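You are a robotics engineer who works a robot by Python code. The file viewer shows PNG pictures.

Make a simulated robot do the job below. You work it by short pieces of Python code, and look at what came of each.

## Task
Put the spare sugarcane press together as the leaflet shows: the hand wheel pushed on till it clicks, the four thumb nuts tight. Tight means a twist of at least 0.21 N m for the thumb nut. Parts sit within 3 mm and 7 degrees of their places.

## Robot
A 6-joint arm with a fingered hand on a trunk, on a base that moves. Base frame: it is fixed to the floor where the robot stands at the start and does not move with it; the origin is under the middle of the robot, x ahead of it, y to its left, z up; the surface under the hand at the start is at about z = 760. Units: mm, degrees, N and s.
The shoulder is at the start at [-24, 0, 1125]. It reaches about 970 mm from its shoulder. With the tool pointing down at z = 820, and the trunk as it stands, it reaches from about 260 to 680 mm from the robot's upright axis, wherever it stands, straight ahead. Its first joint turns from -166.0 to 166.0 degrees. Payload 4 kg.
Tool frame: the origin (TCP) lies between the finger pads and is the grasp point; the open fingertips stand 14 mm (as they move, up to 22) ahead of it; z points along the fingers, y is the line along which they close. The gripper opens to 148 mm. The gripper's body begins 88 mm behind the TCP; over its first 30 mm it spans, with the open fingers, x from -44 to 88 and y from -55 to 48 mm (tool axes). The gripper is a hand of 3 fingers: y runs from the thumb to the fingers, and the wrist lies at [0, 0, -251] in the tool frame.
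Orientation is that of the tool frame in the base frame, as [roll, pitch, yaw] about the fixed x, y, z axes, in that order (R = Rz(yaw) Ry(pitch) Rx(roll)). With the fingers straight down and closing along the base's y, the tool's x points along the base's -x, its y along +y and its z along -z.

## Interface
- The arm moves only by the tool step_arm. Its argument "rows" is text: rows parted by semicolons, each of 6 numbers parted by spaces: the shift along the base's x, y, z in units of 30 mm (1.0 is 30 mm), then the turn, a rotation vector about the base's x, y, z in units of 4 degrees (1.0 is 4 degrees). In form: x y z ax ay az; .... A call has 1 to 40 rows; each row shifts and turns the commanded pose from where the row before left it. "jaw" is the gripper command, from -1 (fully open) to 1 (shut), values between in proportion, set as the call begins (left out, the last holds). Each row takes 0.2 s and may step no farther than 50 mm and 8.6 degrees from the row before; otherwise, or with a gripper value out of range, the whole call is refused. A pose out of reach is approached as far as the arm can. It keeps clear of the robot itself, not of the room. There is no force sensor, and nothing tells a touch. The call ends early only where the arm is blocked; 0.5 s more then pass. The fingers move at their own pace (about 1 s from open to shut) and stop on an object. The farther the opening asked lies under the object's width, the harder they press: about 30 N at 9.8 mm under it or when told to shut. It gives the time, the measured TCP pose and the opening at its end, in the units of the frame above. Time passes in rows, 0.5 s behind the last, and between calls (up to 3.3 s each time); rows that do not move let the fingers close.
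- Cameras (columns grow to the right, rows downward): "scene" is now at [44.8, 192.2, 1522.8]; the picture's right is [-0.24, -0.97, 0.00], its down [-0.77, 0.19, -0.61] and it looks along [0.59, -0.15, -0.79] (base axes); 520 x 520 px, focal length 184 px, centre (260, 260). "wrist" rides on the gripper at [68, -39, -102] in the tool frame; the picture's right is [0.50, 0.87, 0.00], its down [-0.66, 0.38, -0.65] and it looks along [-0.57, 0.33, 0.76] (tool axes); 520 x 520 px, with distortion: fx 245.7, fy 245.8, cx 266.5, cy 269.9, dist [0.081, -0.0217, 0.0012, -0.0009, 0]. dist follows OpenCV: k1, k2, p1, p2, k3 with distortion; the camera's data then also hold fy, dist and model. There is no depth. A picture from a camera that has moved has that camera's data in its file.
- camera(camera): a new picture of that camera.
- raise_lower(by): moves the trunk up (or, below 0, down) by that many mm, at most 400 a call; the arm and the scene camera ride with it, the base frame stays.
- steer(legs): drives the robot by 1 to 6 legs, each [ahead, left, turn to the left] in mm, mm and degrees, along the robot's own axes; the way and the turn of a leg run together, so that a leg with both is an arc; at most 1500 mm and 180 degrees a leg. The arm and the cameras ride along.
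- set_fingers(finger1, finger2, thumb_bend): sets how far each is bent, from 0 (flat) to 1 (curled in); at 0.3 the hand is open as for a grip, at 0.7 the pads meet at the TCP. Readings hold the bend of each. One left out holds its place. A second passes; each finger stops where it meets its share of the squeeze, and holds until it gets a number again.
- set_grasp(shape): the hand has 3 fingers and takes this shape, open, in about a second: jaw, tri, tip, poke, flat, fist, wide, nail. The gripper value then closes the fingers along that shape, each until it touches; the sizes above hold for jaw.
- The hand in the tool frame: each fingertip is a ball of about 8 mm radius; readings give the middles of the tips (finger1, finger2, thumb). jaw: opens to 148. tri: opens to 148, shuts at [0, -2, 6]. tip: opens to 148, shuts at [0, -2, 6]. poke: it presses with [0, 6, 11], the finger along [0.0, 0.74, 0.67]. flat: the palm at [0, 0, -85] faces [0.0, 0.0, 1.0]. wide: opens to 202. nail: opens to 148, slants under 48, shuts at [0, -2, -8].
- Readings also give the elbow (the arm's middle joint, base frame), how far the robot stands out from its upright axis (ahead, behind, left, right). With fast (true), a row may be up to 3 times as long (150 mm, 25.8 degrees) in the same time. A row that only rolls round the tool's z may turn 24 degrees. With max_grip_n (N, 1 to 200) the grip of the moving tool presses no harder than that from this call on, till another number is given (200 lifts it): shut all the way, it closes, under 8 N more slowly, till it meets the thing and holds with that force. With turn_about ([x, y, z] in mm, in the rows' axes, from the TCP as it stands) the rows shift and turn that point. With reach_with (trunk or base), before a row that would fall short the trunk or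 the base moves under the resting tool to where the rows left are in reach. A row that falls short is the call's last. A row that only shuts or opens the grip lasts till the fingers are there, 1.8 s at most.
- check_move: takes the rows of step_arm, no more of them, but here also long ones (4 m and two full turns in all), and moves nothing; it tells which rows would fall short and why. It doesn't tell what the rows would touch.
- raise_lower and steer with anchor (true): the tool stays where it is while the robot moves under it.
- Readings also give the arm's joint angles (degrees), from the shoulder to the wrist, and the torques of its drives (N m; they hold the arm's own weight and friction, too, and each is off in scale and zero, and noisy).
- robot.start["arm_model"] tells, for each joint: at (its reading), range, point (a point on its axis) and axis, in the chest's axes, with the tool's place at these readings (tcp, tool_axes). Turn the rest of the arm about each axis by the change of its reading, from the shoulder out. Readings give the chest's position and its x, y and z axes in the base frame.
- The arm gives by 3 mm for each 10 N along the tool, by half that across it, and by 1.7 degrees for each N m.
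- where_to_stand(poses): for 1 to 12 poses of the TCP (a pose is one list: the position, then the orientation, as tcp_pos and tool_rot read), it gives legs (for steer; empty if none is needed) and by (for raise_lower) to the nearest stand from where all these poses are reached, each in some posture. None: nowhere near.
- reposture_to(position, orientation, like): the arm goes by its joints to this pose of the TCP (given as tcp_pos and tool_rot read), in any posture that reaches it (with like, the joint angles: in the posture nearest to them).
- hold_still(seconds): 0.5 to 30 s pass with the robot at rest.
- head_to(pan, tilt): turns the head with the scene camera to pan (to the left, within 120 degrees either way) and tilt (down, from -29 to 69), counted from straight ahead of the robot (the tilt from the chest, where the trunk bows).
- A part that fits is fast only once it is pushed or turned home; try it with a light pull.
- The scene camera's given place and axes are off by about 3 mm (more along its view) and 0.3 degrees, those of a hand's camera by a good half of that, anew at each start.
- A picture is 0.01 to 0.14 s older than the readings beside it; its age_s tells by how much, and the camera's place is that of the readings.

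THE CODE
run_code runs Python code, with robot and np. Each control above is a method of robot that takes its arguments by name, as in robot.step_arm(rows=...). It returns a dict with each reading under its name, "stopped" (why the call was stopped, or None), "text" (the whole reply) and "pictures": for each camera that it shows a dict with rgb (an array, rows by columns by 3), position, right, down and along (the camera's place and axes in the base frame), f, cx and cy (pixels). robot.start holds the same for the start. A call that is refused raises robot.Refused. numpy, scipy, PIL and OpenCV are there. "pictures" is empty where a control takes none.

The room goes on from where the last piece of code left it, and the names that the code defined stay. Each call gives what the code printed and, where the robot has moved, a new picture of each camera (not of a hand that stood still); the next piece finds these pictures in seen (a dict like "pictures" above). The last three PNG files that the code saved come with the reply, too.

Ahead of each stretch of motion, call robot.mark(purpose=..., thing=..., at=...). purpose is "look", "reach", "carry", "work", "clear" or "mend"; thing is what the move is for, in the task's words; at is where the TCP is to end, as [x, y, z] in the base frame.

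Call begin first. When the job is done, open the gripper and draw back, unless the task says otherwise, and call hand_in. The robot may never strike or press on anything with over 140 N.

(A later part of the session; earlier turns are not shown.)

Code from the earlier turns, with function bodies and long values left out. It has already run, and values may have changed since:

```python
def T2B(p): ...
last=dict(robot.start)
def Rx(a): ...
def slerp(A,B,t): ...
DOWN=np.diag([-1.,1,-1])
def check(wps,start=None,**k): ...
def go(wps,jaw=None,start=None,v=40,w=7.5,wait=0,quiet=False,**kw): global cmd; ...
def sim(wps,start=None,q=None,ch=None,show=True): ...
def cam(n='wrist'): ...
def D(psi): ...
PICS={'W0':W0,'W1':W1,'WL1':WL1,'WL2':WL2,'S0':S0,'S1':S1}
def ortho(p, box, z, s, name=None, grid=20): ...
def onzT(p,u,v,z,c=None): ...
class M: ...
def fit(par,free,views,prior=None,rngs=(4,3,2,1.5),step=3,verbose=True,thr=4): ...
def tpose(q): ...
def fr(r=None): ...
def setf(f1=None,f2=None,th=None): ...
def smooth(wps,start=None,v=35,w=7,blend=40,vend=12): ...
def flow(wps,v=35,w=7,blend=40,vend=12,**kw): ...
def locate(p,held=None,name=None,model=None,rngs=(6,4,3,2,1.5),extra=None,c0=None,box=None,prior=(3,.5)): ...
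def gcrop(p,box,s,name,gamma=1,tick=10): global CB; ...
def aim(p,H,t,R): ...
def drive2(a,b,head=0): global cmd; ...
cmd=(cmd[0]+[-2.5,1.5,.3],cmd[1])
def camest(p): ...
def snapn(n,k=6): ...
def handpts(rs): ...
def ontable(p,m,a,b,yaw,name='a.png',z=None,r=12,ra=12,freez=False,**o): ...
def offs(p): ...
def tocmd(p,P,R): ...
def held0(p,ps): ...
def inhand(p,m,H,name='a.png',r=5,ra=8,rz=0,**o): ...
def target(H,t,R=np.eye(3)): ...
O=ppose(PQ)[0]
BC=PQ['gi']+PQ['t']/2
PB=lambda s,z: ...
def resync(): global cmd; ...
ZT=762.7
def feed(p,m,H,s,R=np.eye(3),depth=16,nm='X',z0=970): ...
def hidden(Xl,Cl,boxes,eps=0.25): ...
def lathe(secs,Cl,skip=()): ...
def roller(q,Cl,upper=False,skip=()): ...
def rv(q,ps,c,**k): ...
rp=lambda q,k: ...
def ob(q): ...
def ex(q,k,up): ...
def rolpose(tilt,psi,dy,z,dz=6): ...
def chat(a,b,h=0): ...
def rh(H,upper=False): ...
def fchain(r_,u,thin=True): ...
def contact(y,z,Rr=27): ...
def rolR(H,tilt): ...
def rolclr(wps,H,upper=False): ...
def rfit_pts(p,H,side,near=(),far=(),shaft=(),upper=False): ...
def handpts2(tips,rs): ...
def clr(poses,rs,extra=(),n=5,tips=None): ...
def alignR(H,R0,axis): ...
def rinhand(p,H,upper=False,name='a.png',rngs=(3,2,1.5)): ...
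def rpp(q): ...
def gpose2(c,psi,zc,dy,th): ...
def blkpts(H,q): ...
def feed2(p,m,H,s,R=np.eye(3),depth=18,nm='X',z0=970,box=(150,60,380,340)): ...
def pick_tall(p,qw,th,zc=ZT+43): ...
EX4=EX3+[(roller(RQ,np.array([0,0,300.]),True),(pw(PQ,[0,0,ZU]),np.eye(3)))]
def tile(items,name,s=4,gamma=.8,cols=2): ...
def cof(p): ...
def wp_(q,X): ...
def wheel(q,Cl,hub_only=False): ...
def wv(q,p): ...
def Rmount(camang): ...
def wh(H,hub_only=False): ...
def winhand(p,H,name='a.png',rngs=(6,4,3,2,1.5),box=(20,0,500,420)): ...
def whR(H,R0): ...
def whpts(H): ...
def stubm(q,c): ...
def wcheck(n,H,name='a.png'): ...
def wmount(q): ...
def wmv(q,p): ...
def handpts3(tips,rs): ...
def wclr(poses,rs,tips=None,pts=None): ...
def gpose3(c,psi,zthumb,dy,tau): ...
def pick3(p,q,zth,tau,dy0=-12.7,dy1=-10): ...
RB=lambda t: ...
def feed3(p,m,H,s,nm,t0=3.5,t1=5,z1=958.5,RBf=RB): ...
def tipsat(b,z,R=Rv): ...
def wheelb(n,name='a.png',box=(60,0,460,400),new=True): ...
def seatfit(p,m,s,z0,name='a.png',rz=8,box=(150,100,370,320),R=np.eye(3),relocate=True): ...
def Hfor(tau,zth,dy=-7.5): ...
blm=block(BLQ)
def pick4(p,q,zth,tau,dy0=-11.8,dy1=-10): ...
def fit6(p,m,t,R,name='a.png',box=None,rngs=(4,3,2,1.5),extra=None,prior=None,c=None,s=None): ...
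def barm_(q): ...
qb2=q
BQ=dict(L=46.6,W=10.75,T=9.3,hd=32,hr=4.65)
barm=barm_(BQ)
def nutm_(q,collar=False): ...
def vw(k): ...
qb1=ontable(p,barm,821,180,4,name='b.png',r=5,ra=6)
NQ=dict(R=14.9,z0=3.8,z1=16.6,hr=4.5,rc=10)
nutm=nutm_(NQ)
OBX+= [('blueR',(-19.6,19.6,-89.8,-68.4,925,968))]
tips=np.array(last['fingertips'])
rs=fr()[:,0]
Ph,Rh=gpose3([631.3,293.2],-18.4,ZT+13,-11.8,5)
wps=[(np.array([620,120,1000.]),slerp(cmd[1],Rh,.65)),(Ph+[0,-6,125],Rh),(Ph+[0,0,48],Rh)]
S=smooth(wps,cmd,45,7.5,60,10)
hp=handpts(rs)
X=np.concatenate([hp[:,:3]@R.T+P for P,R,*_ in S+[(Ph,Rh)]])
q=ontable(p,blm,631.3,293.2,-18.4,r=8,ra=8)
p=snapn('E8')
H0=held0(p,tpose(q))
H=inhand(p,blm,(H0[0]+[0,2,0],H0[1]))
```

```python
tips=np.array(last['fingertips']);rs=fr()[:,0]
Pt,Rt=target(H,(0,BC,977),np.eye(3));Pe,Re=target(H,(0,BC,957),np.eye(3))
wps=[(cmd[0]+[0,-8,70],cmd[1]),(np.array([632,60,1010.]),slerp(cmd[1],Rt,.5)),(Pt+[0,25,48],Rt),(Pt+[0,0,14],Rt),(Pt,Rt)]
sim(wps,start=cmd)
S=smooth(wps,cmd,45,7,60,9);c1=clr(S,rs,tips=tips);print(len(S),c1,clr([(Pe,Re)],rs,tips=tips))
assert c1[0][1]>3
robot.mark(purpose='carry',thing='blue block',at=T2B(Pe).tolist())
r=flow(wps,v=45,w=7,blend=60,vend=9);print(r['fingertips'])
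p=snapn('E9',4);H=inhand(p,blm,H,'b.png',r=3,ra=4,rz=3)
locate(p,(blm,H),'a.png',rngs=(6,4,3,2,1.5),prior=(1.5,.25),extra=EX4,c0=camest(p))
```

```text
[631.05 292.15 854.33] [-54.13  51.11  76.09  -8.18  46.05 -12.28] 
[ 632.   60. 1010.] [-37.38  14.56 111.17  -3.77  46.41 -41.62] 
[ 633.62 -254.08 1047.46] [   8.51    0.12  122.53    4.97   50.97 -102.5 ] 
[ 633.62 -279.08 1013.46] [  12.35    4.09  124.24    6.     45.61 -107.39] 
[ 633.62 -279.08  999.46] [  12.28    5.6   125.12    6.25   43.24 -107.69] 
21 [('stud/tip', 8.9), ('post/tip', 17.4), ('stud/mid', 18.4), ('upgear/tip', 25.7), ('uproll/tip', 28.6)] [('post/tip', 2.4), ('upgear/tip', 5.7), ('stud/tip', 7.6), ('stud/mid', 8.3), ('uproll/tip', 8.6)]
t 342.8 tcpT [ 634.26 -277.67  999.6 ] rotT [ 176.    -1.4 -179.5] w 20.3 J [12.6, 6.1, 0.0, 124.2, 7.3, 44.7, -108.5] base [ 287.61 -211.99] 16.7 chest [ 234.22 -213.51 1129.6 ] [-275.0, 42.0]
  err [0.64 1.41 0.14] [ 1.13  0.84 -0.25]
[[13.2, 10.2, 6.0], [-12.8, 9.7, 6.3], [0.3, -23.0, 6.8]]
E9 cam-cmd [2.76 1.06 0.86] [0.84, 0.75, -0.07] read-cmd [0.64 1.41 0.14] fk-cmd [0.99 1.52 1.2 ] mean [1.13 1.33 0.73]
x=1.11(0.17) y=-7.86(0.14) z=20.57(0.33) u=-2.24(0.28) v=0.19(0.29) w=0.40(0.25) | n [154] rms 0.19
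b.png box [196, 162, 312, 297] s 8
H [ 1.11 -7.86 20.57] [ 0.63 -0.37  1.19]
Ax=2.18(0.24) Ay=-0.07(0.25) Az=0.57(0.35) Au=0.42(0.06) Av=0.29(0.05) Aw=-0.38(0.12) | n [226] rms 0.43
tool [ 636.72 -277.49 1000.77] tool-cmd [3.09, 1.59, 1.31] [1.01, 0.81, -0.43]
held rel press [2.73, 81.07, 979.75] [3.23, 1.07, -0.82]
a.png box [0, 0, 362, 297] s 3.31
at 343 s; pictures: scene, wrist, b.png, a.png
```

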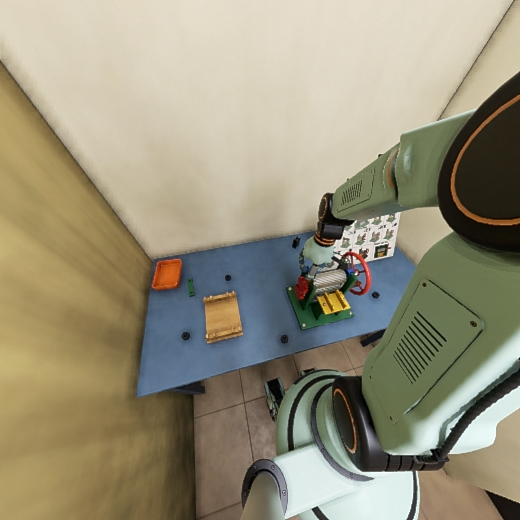

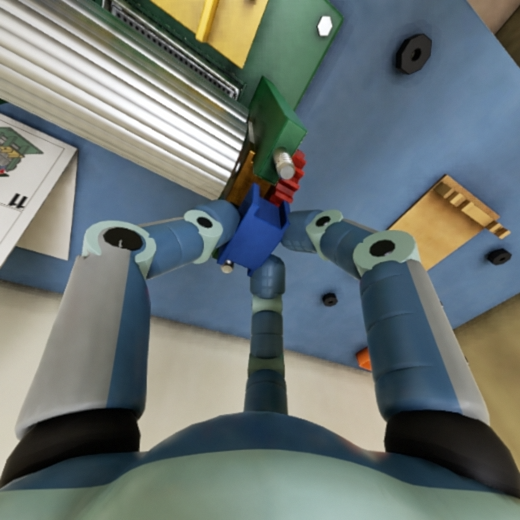

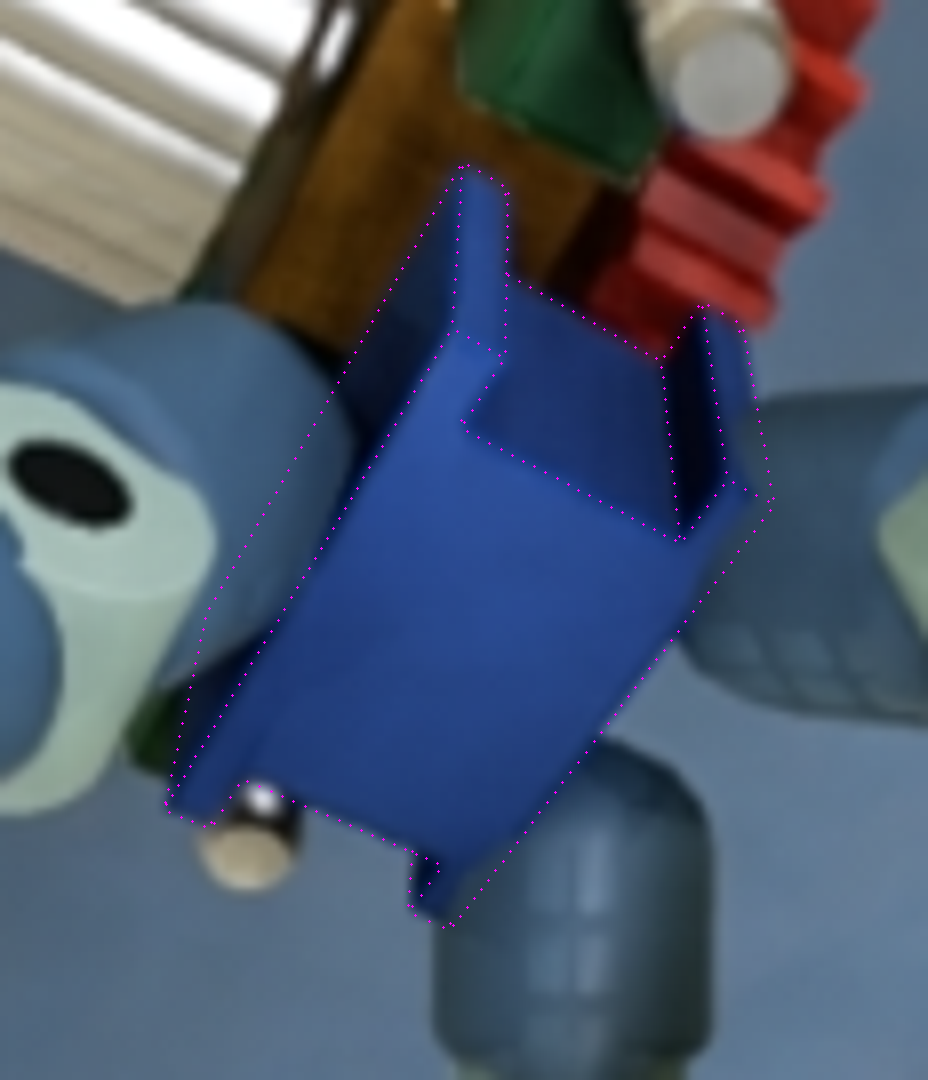

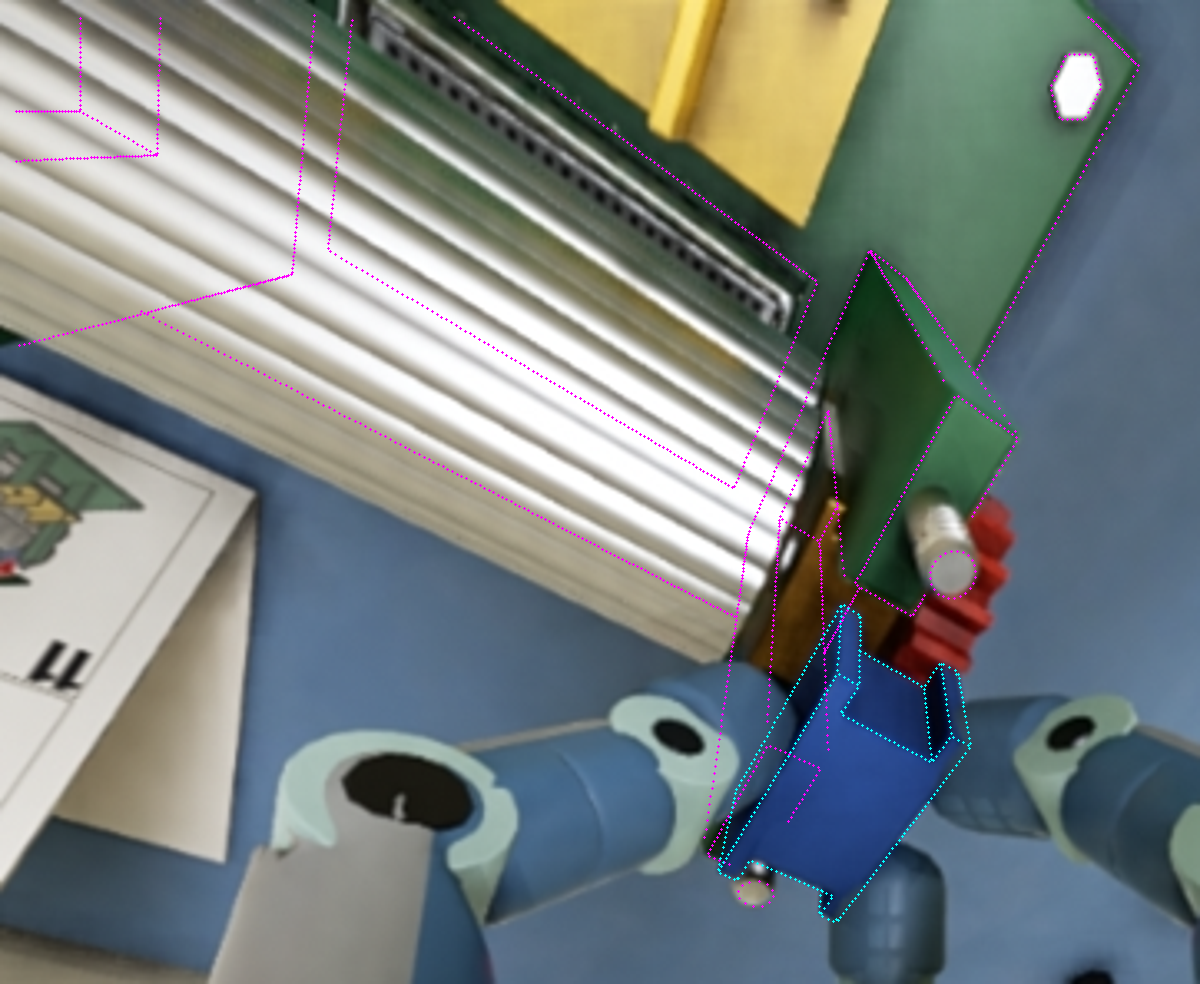

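```python
Pa,Ra=aim(p,H,(0,BC,971),np.eye(3));Pb,Rb=aim(p,H,(0,BC,957.5),np.eye(3));print(Pa-cmd[0],Pb-Pa)
r=go([(Pa,Ra,4.5),(Pb,Rb,3)],start=cmd);print(r['fingertips'])
p=snapn('E10',4);H2=inhand(p,blm,H,None,r=2,ra=2,rz=2)
locate(p,(blm,H2),'a.png',rngs=(4,3,2,1.5),prior=(1.5,.25),box=(100,60,400,360),extra=EX4,c0=camest(p))
```

```text
[-3.22 -0.75 -9.13] [  0.    0.  -13.5]
t 344.7 tcpT [ 631.53 -277.38  977.4 ] rotT [ 179.6   -0.2 -178.4] w 20.4 J [10.7, 7.4, 0.0, 127.4, 2.9, 38.0, -104.8] base [ 287.52 -211.96] 16.7 chest [ 234.   -213.55 1129.6 ] [-275.0, 42.0]
  err [1.13 2.46 0.57] [0.78 0.64 0.06]
[[13.2, 10.2, 6.0], [-12.8, 9.7, 6.3], [0.3, -23.0, 6.8]]
E10 cam-cmd [1.66 0.95 1.29] [0.81, 0.76, 0.25] read-cmd [1.13 2.46 0.57] fk-cmd [1.01 0.48 0.27] mean [0.93 1.3  0.71]
x=0.98(0.30) y=-7.78(0.15) z=21.02(0.41) u=0.14(0.31) v=-0.00(0.38) w=0.08(0.24) | n [130] rms 0.21
H [ 0.98 -7.78 21.02] [ 0.77 -0.37  1.27]
Ax=1.33(0.22) Ay=0.00(0.20) Az=0.09(0.27) Au=0.01(0.05) Av=0.23(0.05) Aw=-0.69(0.08) | n [238] rms 0.36
tool [ 632.72 -279.31  977.38] tool-cmd [2.32, 0.53, 0.55] [0.58, 0.75, -0.51]
held rel press [-0.64, 77.99, 956.34] [-0.58, -0.06, -0.16]
a.png box [100, 60, 400, 360] s 4.0
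at 345 s; pictures: scene, wrist, a.png
```

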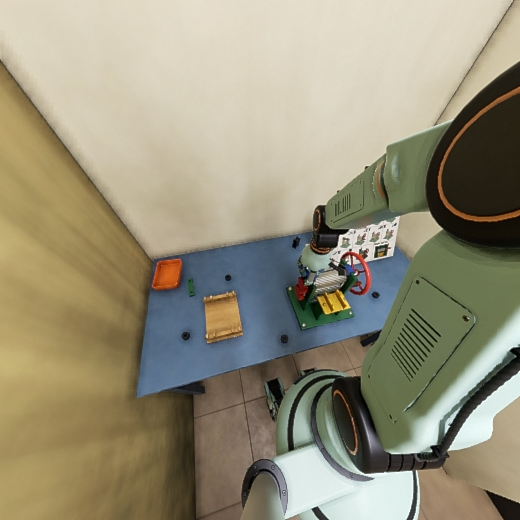

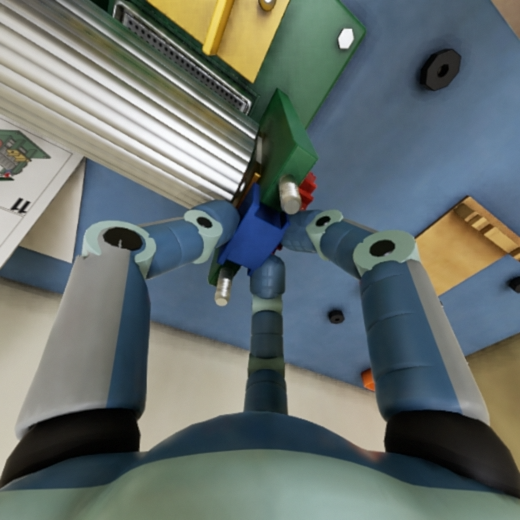

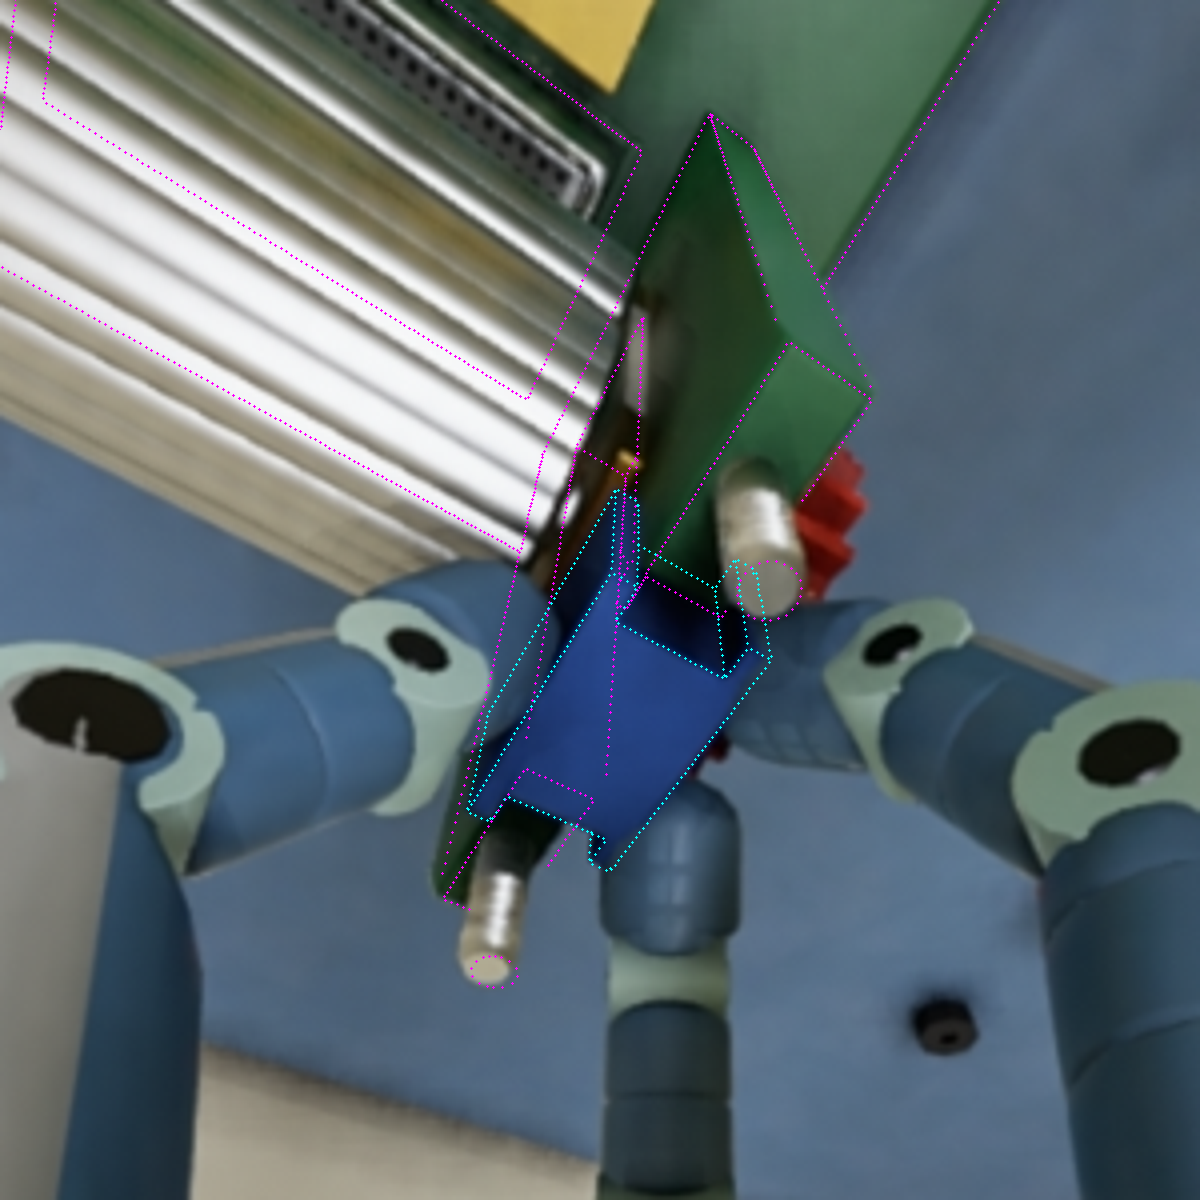

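```python
def bargrip(rp,zt=8.3,tau=0):
    yp=rp/2;yc=yp-8-10.75;rt=-(yc-10.75-8)
    tips=np.array([[rp*.866,yp,6],[-rp*.866,yp,6],[0,-rt,6]])
    return tips,np.array([rp,rp,rt]),(np.array([0,yc,6+zt]),DOWN.T)
for rp in (25,35,42,46):
    tips,rs,Hh=bargrip(rp)
    for t1 in (0,4,7):
        out=[]
        for z1 in (996,992,988,984,980):
            P,R=target(Hh,(0,-BC,z1),RB(t1));out.append(wclr([(P,R)],rs,tips)[0])
        print(rp,rs[2],t1,out)
tips,rs,Hh=bargrip(44)
for z1 in (985,975,968):
    P,R=target(Hh,(0,BC,z1),np.eye(3));print(z1,clr([(P,R)],rs,tips=tips,n=3))
```

```text
25 25.0 0 [0.7, -0.6, -1.7, -2.8, -3.9]
25 25.0 4 [1.6, 0.7, -0.2, -1.2, -2.2]
25 25.0 7 [2.4, 1.4, 0.6, -0.1, -0.9]
35 20.0 0 [1.5, 0.4, -0.6, -1.6, -2.6]
35 20.0 4 [2.6, 1.3, 0.6, -0.1, -1.0]
35 20.0 7 [3.4, 2.0, 1.3, 0.7, 0.1]
42 16.5 0 [2.5, 1.0, 0.2, -0.7, -1.6]
42 16.5 4 [3.7, 2.0, 1.0, 0.4, -0.1]
42 16.5 7 [4.6, 2.8, 1.7, 1.2, 0.8]
46 14.5 0 [3.3, 1.6, 0.5, -0.3, -1.0]
46 14.5 4 [4.5, 2.6, 1.3, 0.7, 0.2]
46 14.5 7 [5.4, 3.5, 2.1, 1.3, 1.0]
985 [('stud/tip', 6.4), ('post/tip', 18.9), ('stud/mid', 22.7)]
975 [('stud/tip', 6.4), ('post/tip', 10.6), ('stud/mid', 16.0)]
968 [('post/tip', 5.9), ('stud/tip', 6.4), ('stud/mid', 12.8)]
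at 345 s; pictures: none, as the robot has not moved
```

```python
robot.mark(purpose='clear',thing='blue block',at=T2B(cmd[0]).tolist())
r=setf(.5,.5,.585);print(r['fingertips'])
p=snapn('E11',4);locate(p,None,None,rngs=(3,2,1.5),prior=(.8,.2),extra=EX4,c0=camest(p))
t,R=fit6(p,blm,O+[0,79.1,945],np.eye(3),box=(170,110,340,310),s=6,prior=dict(x=.08,y=.08,z=5,u=1,v=1,w=1))
```

```text
bend [0.57, 0.57, 0.58] r,z [[31.2, 6.5], [31.4, 5.8], [30.5, 6.0]] w 38.5
[[26.7, 16.1, 6.5], [-27.4, 15.3, 5.8], [0.1, -30.5, 6.0]]
E11 cam-cmd [2.76 1.81 0.32] [0.73, 0.6, 0.35] read-cmd [1.53 0.67 0.57] fk-cmd [1.18 0.53 0.19] mean [1.49 1.   0.36]
Ax=1.88(0.20) Ay=-0.50(0.16) Az=-0.12(0.19) Au=0.24(0.04) Av=0.11(0.04) Aw=0.16(0.07) | n [277] rms 0.28
tool [ 633.47 -278.73  977.12] tool-cmd [3.07, 1.11, 0.28] [0.75, 0.53, 0.41]
x=632.23(0.08) y=-285.90(0.07) z=945.07(0.18) u=0.15(0.19) v=-1.72(0.29) w=-0.30(0.14) | n [283] rms 0.29
rel [ -0.08  79.13 945.07] [ 0.15 -1.71 -0.3 ]
a.png box [170, 110, 340, 310] s 6
at 346 s; pictures: scene, wrist, a.png
```

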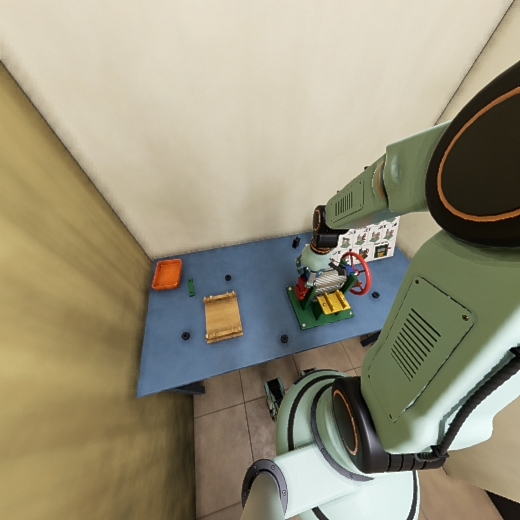

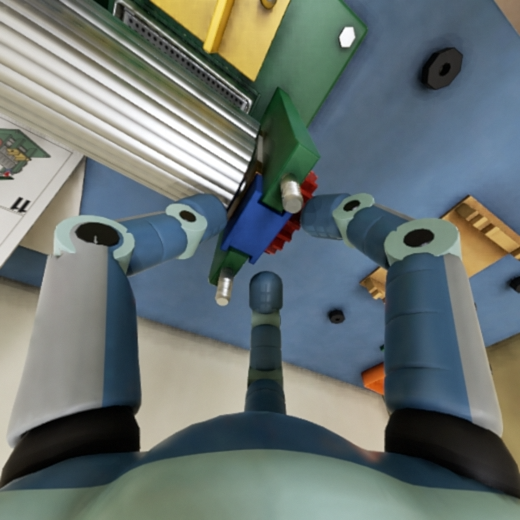

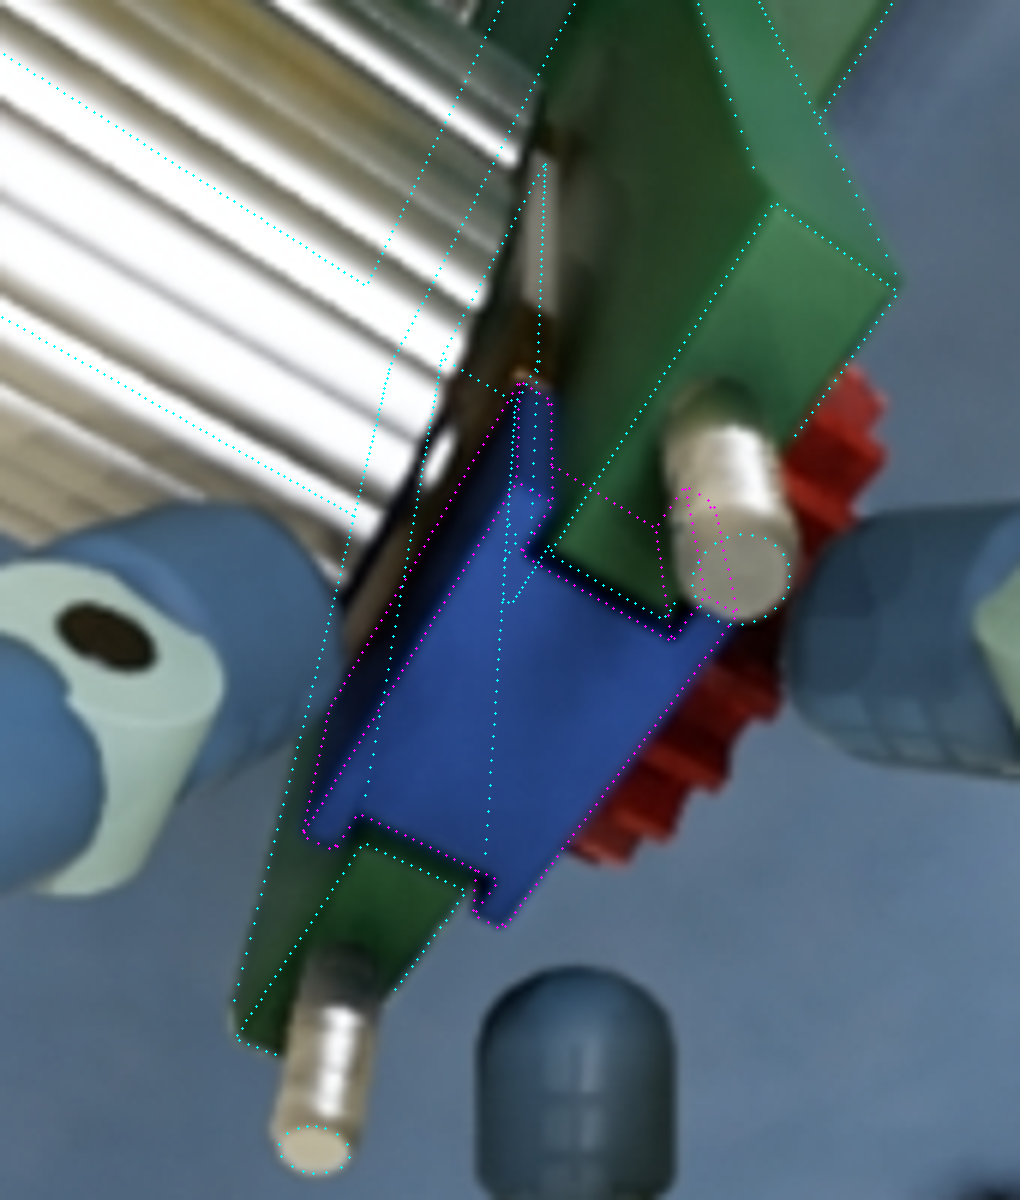

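```python
OBX+= [('blueL',(-19.6,19.6,68.4,89.8,925,968))]
ps=cam('scene');acc=ps['rgb'].astype(float)
for i in range(3): acc+=cam('scene')['rgb']
ps['rgb']=(acc/4).astype(np.uint8);PICS['S6']=ps
ortho(ps,(700,1020,-60,380),ZT+5,2.2,'a.png',grid=40)
gcrop(PICS['P1'],(190,220,520,420),3.5,'b.png')
gcrop(PICS['E7'],(130,310,300,430),6,'c.png')
```

```text
at 346 s; pictures: a.png, b.png, c.png
```

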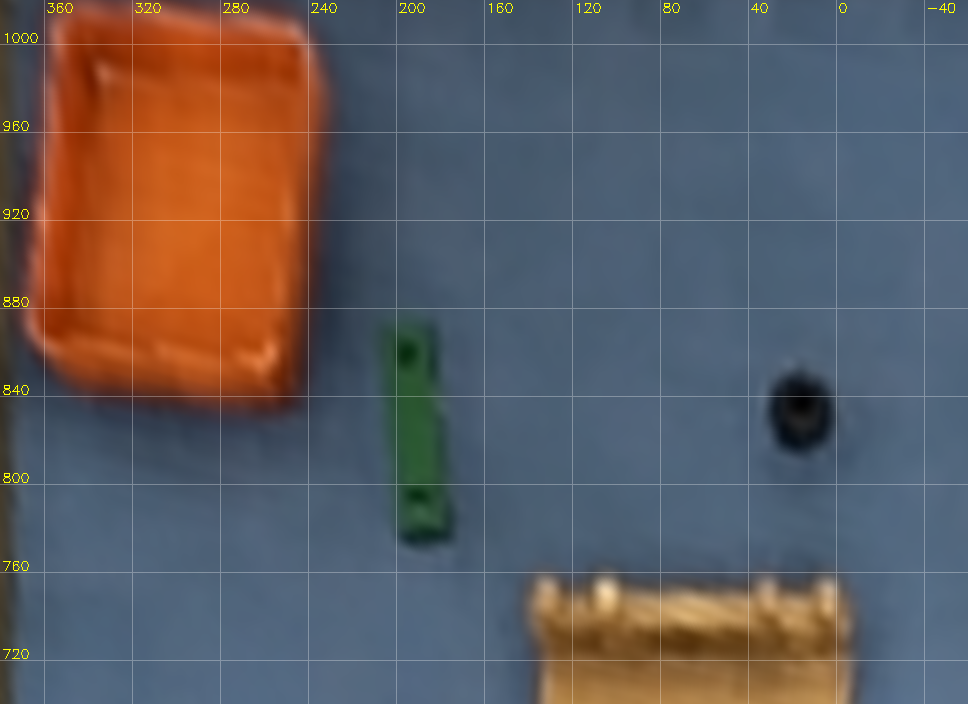

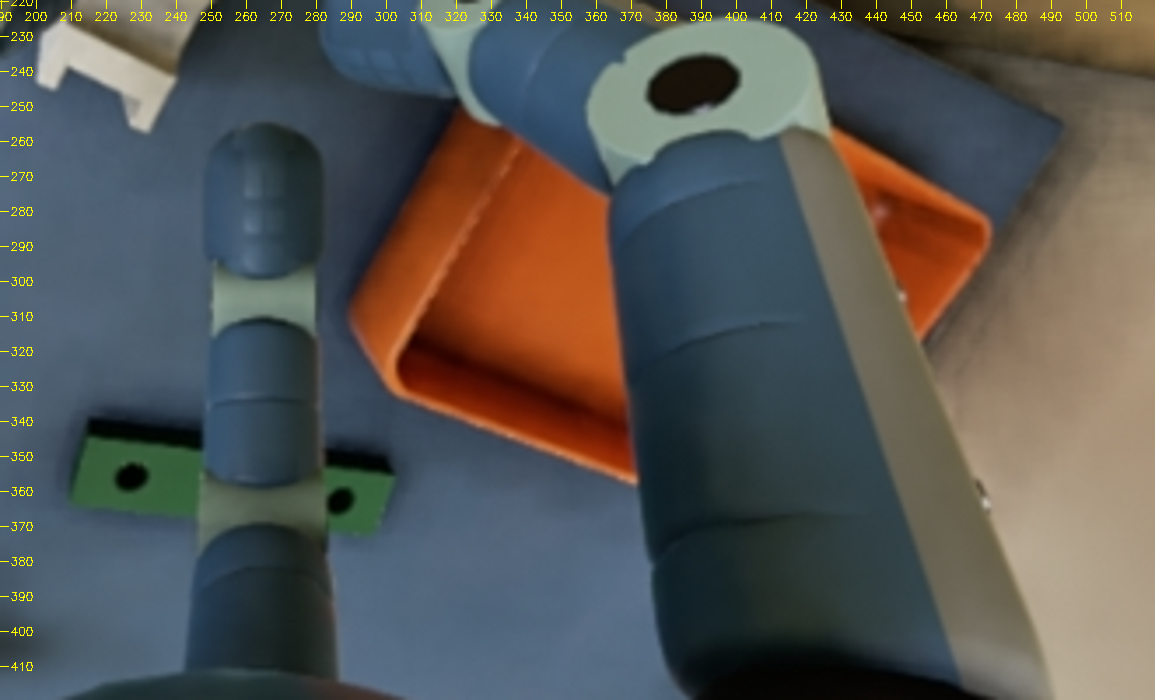

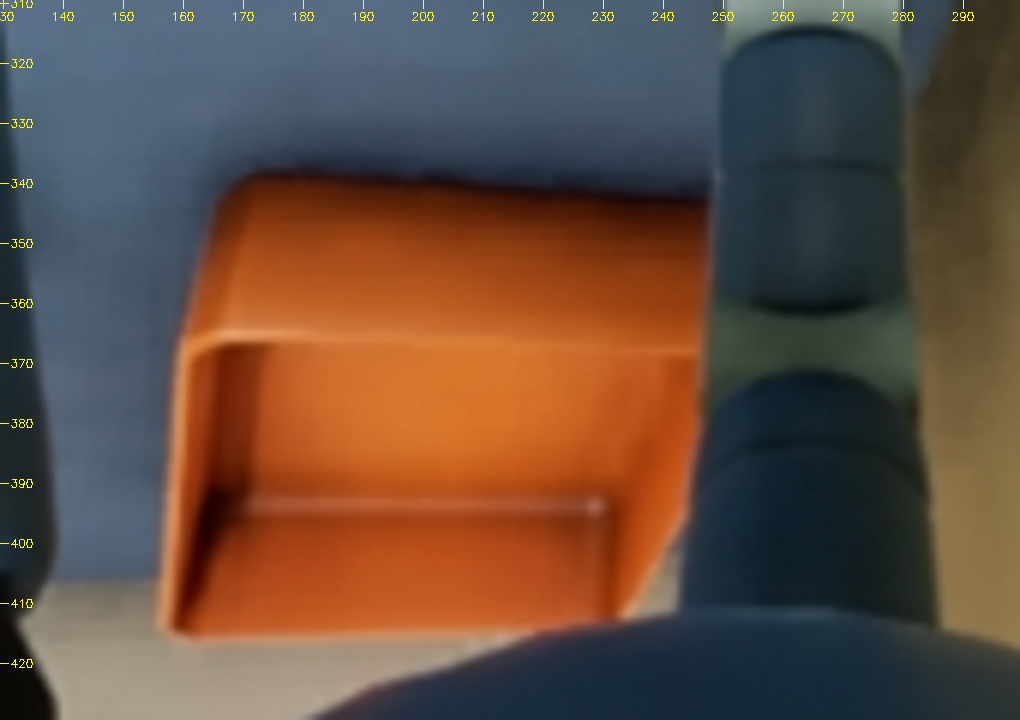

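```python
def bpose(q,psi,zt,yc):
    R=D(psi);return np.array([q['a'],q['b'],ZT+zt+6])-R@[0,yc,0],R
Ph,Rh=bpose(qb1,qb1['yaw'],8.3,0.5)
wps=[(cmd[0]+[0,0,45],cmd[1]),(np.array([730,-40,1000.]),slerp(cmd[1],Rh,.6)),(Ph+[-5,-8,115],Rh),(Ph+[0,0,45],Rh)]
sim(wps+[(Ph,Rh)],start=cmd);check(wps+[(Ph,Rh)],start=cmd)
P2,R2=bpose(qb2,-180,8.3,.5);w2=[(cmd[0]+[0,0,80],cmd[1]),(np.array([600,-600,1050]),D(-90)),(P2+[0,0,100],R2),(P2,R2)]
sim(w2,start=cmd);check(w2,start=cmd)
```

```text
[ 630.4  -279.84 1021.83] [  10.52    1.84  125.47    1.54   44.74 -103.22] 
[ 730.  -40. 1000.] [-21.57  20.25 102.09  -3.87  50.55 -70.03] 
[813.26 173.29 892.  ] [-35.68  55.62  55.79  -4.98  62.51 -57.6 ] 
[818.26 181.29 822.  ] [-35.53  63.79  51.05  -5.13  59.07 -57.41] 
[818.26 181.29 777.  ] [-35.24  68.68  48.63  -5.24  56.6  -57.45] 
every row is in reach
fingertips at the last pose, as now bent (base frame): [[701.0, 415.0, 772.0], [751.0, 436.0, 771.0], [743.0, 383.0, 771.0]]
[ 630.4  -279.84 1056.83] [  10.66   -1.49  122.75    1.42   50.8  -103.17] 
[ 600. -600. 1050.] [ 51.09  20.79  95.42   6.88  59.2  -54.56] 
[ 522.14 -833.17  877.  ] [67.41 59.98 56.14  8.01 61.19 18.72] 
[ 522.14 -833.17  777.  ] [66.37 69.88 53.03  8.58 54.34 18.62] 
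every row is in reach
fingertips at the last pose, as now bent (base frame): [[771.0, -654.0, 772.0], [719.0, -669.0, 771.0], [732.0, -617.0, 771.0]]
at 346 s; pictures: scene, wrist
```

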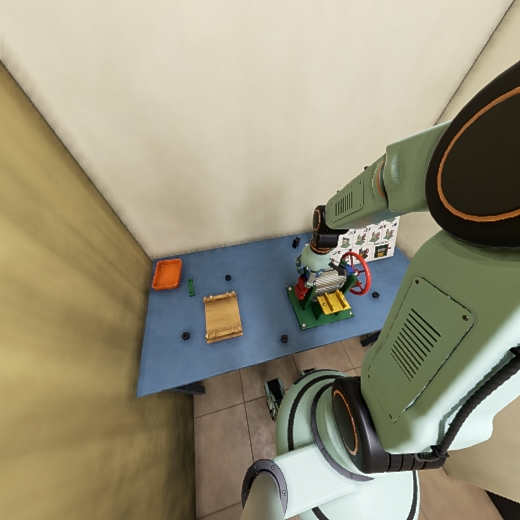

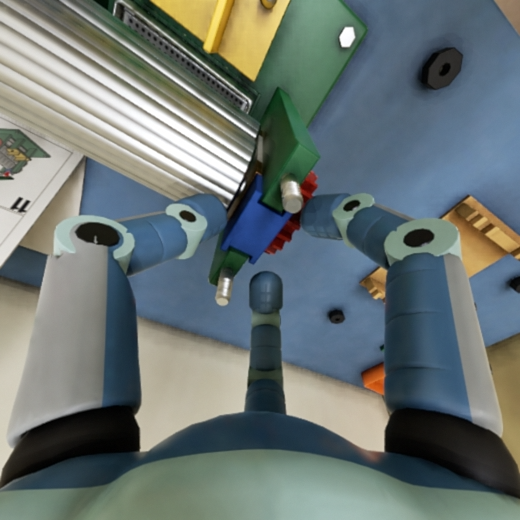

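```python
tips=np.array(last['fingertips']);rs=fr()[:,0]
S=smooth(wps,cmd,45,7,50,10);print(len(S),clr(S[1:],rs),clr(S[1:],[45,45,30]))
robot.mark(purpose='reach',thing='green bar',at=T2B(Ph).tolist())
r=flow(wps,v=45,w=7,blend=50,vend=10);print(r['bend'],r['fingertips'])
p=snapn('F1',4);q=ontable(p,barm,qb1['a'],qb1['b'],qb1['yaw'],r=6,ra=4)
```

```text
19 [('stud/tip', 8.6), ('blueL/tip', 22.5), ('post/tip', 22.6), ('stud/mid', 25.4), ('upgear/tip', 31.2)] [('stud/tip', 15.9), ('blueL/tip', 22.9), ('post/tip', 26.0), ('stud/mid', 31.1), ('uproll/tip', 34.0)]
t 350.3 tcpT [817.23 182.56 823.4 ] rotT [ 179.1   -0.4 -175. ] w 50.2 J [-35.3, 63.7, 0.0, 51.0, -4.0, 59.2, -58.2] base [ 287.61 -211.99] 16.7 chest [ 234.22 -213.51 1129.6 ] [-275.0, 42.0]
  err [-1.04  1.27  1.4 ] [ 0.86  0.48 -0.17]
[0.5, 0.5, 0.58] [[39.6, 21.4, 5.6], [-38.8, 21.8, 6.0], [0.1, -30.5, 6.0]]
F1 cam-cmd [2.42 2.04 1.3 ] [0.64, 0.64, 0.06] read-cmd [-1.04  1.27  1.4 ] fk-cmd [-0.71  1.08  1.16] mean [-0.11  1.46  1.29]
a=818.12(0.05) b=181.15(0.03) yaw=4.99(0.07) | n [542] rms 0.21
a.png box [207, 107, 329, 268] s 8
at 350 s; pictures: scene, wrist, a.png
```

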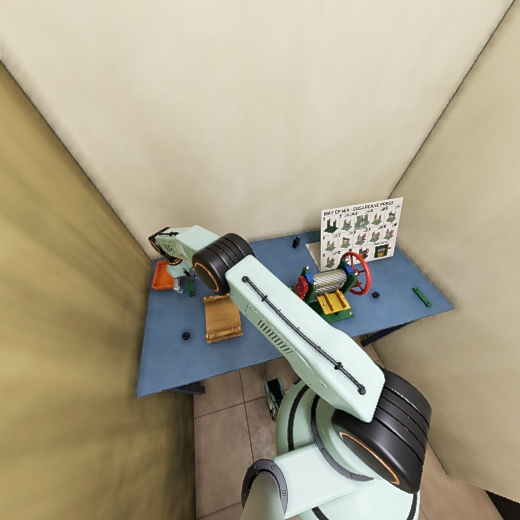

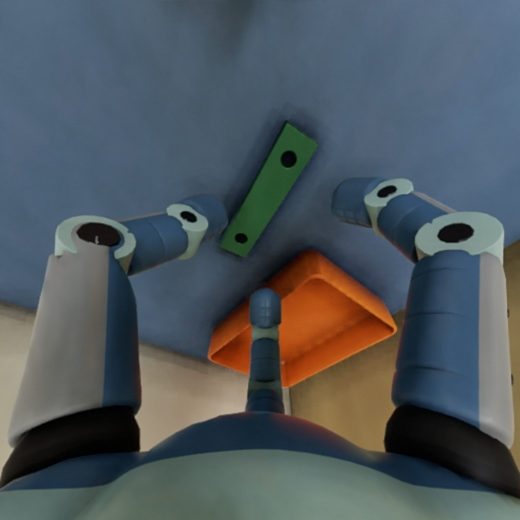

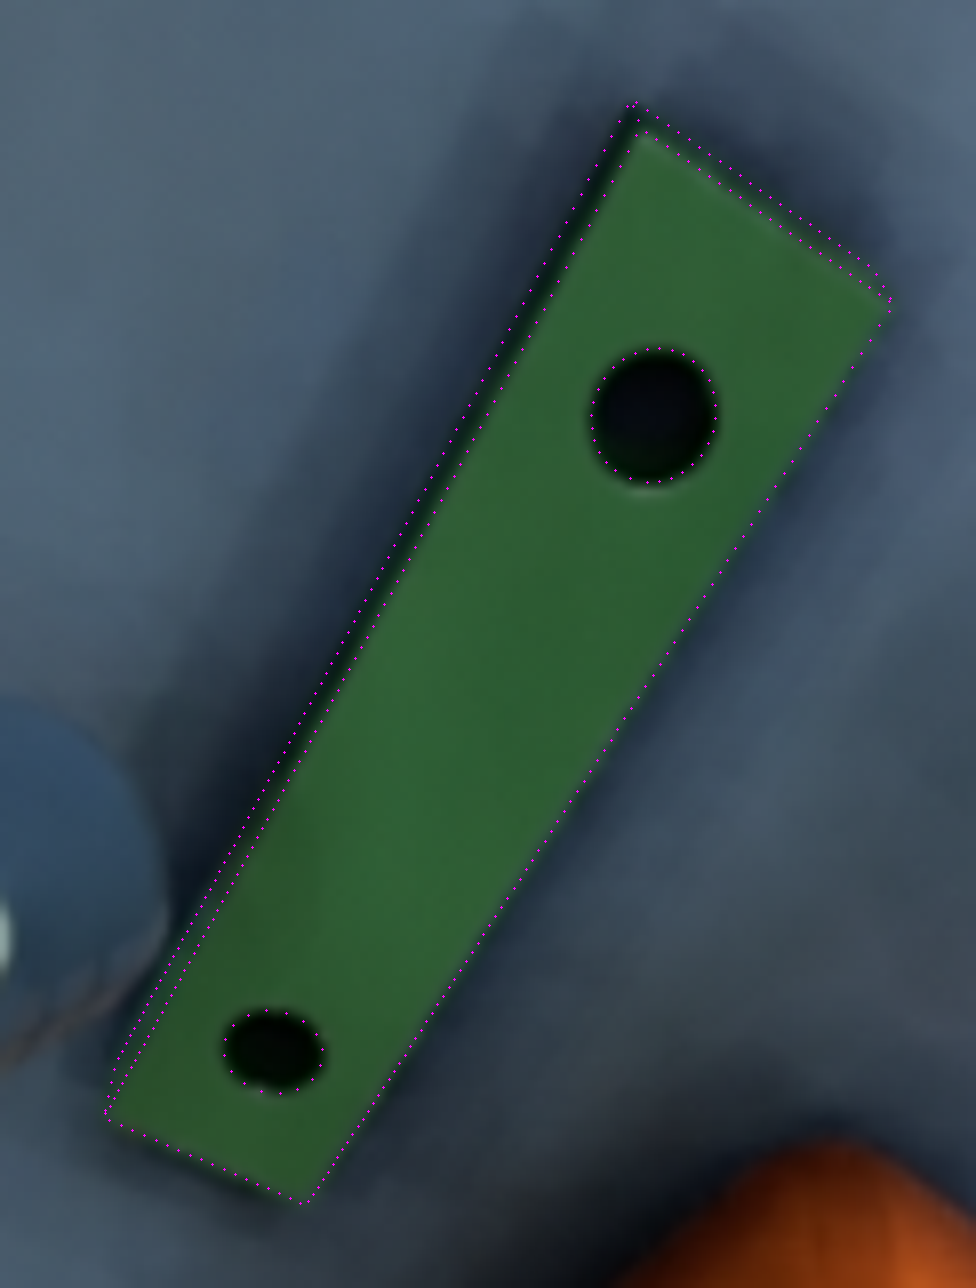

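```python
c=camest(p)
q2=fit(dict(q,**BQ),['a','b','yaw','z','L','W','hr'],[(p,lambda q:(barm_(q),tpose(q),c),{})],step=1,rngs=(2,1.5))
print(onzT(p,318,251,ZT+38,c),onzT(p,308,250,ZT,c))
```

```text
a=818.37(0.15) b=181.32(0.11) yaw=4.93(0.06) z=762.13(0.41) L=46.90(0.13) W=10.87(0.04) hr=4.72(0.06) | n [534] rms 0.16
[813.13 221.06 800.7 ] [834.25 238.33 762.7 ]
at 350 s; pictures: none, as the robot has not moved
```

```python
gcrop(p,(195,235,410,400),5,'a.png')
for z in (30,38,45):
    print(z,onzT(PICS['E7'],162,366,ZT+z,camest(PICS['E7'])),onzT(PICS['P1'],303,330,ZT+z,camest(PICS['P1'])),onzT(p,314,273,ZT+z,c),onzT(p,208,358,ZT+z,c))
```

```text
30 [839.68 234.59 792.7 ] [838.   234.37 792.7 ] [833.12 237.55 792.7 ] [980.93 226.44 792.7 ]
38 [823.39 237.34 800.7 ] [832.89 238.17 800.7 ] [828.51 231.66 800.7 ] [967.46 221.22 800.7 ]
45 [809.14 239.74 807.7 ] [828.42 241.49 807.7 ] [824.48 226.51 807.7 ] [955.67 216.65 807.7 ]
at 350 s; pictures: a.png
```

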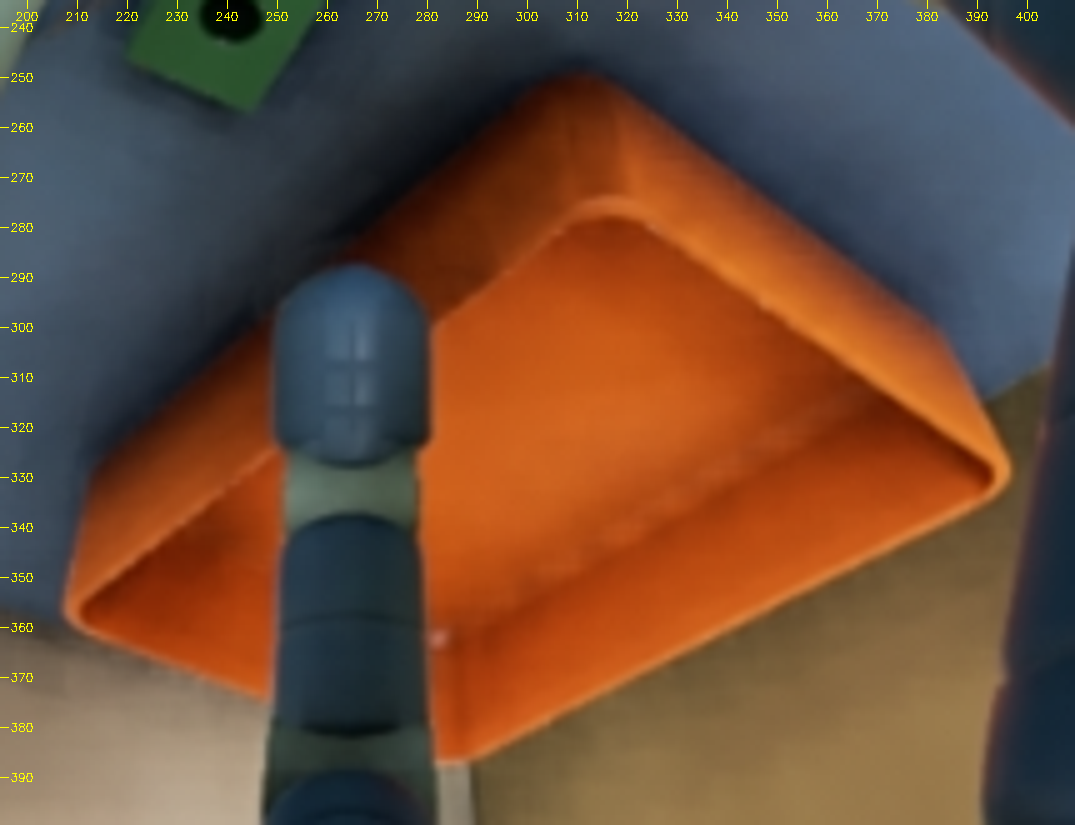

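```python
def pickbar(p,q,psi,zt=7.6,th=.68):
    Pg,Rg=tocmd(p,*bpose(q,psi,zt,0));Pg2,_=tocmd(p,*bpose(q,psi,zt,2))
    r=go([(Pg+[0,0,18],Rg,15),(Pg+[0,0,3],Rg,8),(Pg2,Rg,3)],start=cmd);print(r['stopped'],r['fingertips'])
    r=setf(None,None,th);print(r['fingertips'])
pickbar(p,q,q['yaw'])
p=snapn('F2');H0=held0(p,tpose(q));print(H0[0]);H=inhand(p,barm,(H0[0]+[0,1,0],H0[1]),r=3,ra=3,rz=2)
```

```text
t 351.7 tcpT [818.64 178.9  775.7 ] rotT [ 179.4   -0.2 -174.8] w 50.2 J [-34.8, 68.3, 0.0, 49.5, -4.5, 55.9, -58.2] base [ 287.61 -211.99] 16.7 chest [ 234.32 -213.54 1129.6 ] [-275.0, 42.0]
  err [0.24 1.2  0.69] [1.03 0.7  0.25]
None [[39.6, 21.4, 5.6], [-38.8, 21.8, 6.0], [0.1, -30.5, 6.0]]
bend [0.5, 0.5, 0.68] r,z [[45.8, 6.3], [45.2, 5.5], [10.6, 6.1]] w 37.2
[[39.1, 23.8, 6.3], [-38.2, 24.1, 5.5], [0.6, -10.6, 6.1]]
F2 cam-cmd [2.17 3.24 1.11] [0.84, 0.71, 0.38] read-cmd [0.17 1.33 0.89] fk-cmd [0.32 0.15 1.32] mean [0.55 1.57 1.11]
[ 0.65  1.91 13.43]
x=0.87(0.13) y=3.47(0.13) z=13.73(0.26) u=0.32(0.41) v=0.45(0.26) w=0.69(0.11) | n [286] rms 0.16
a.png box [198, 127, 366, 322] s 8
H [ 0.87  3.47 13.73] [ 0.46  0.43 -0.09]
at 353 s; pictures: scene, wrist, a.png
```

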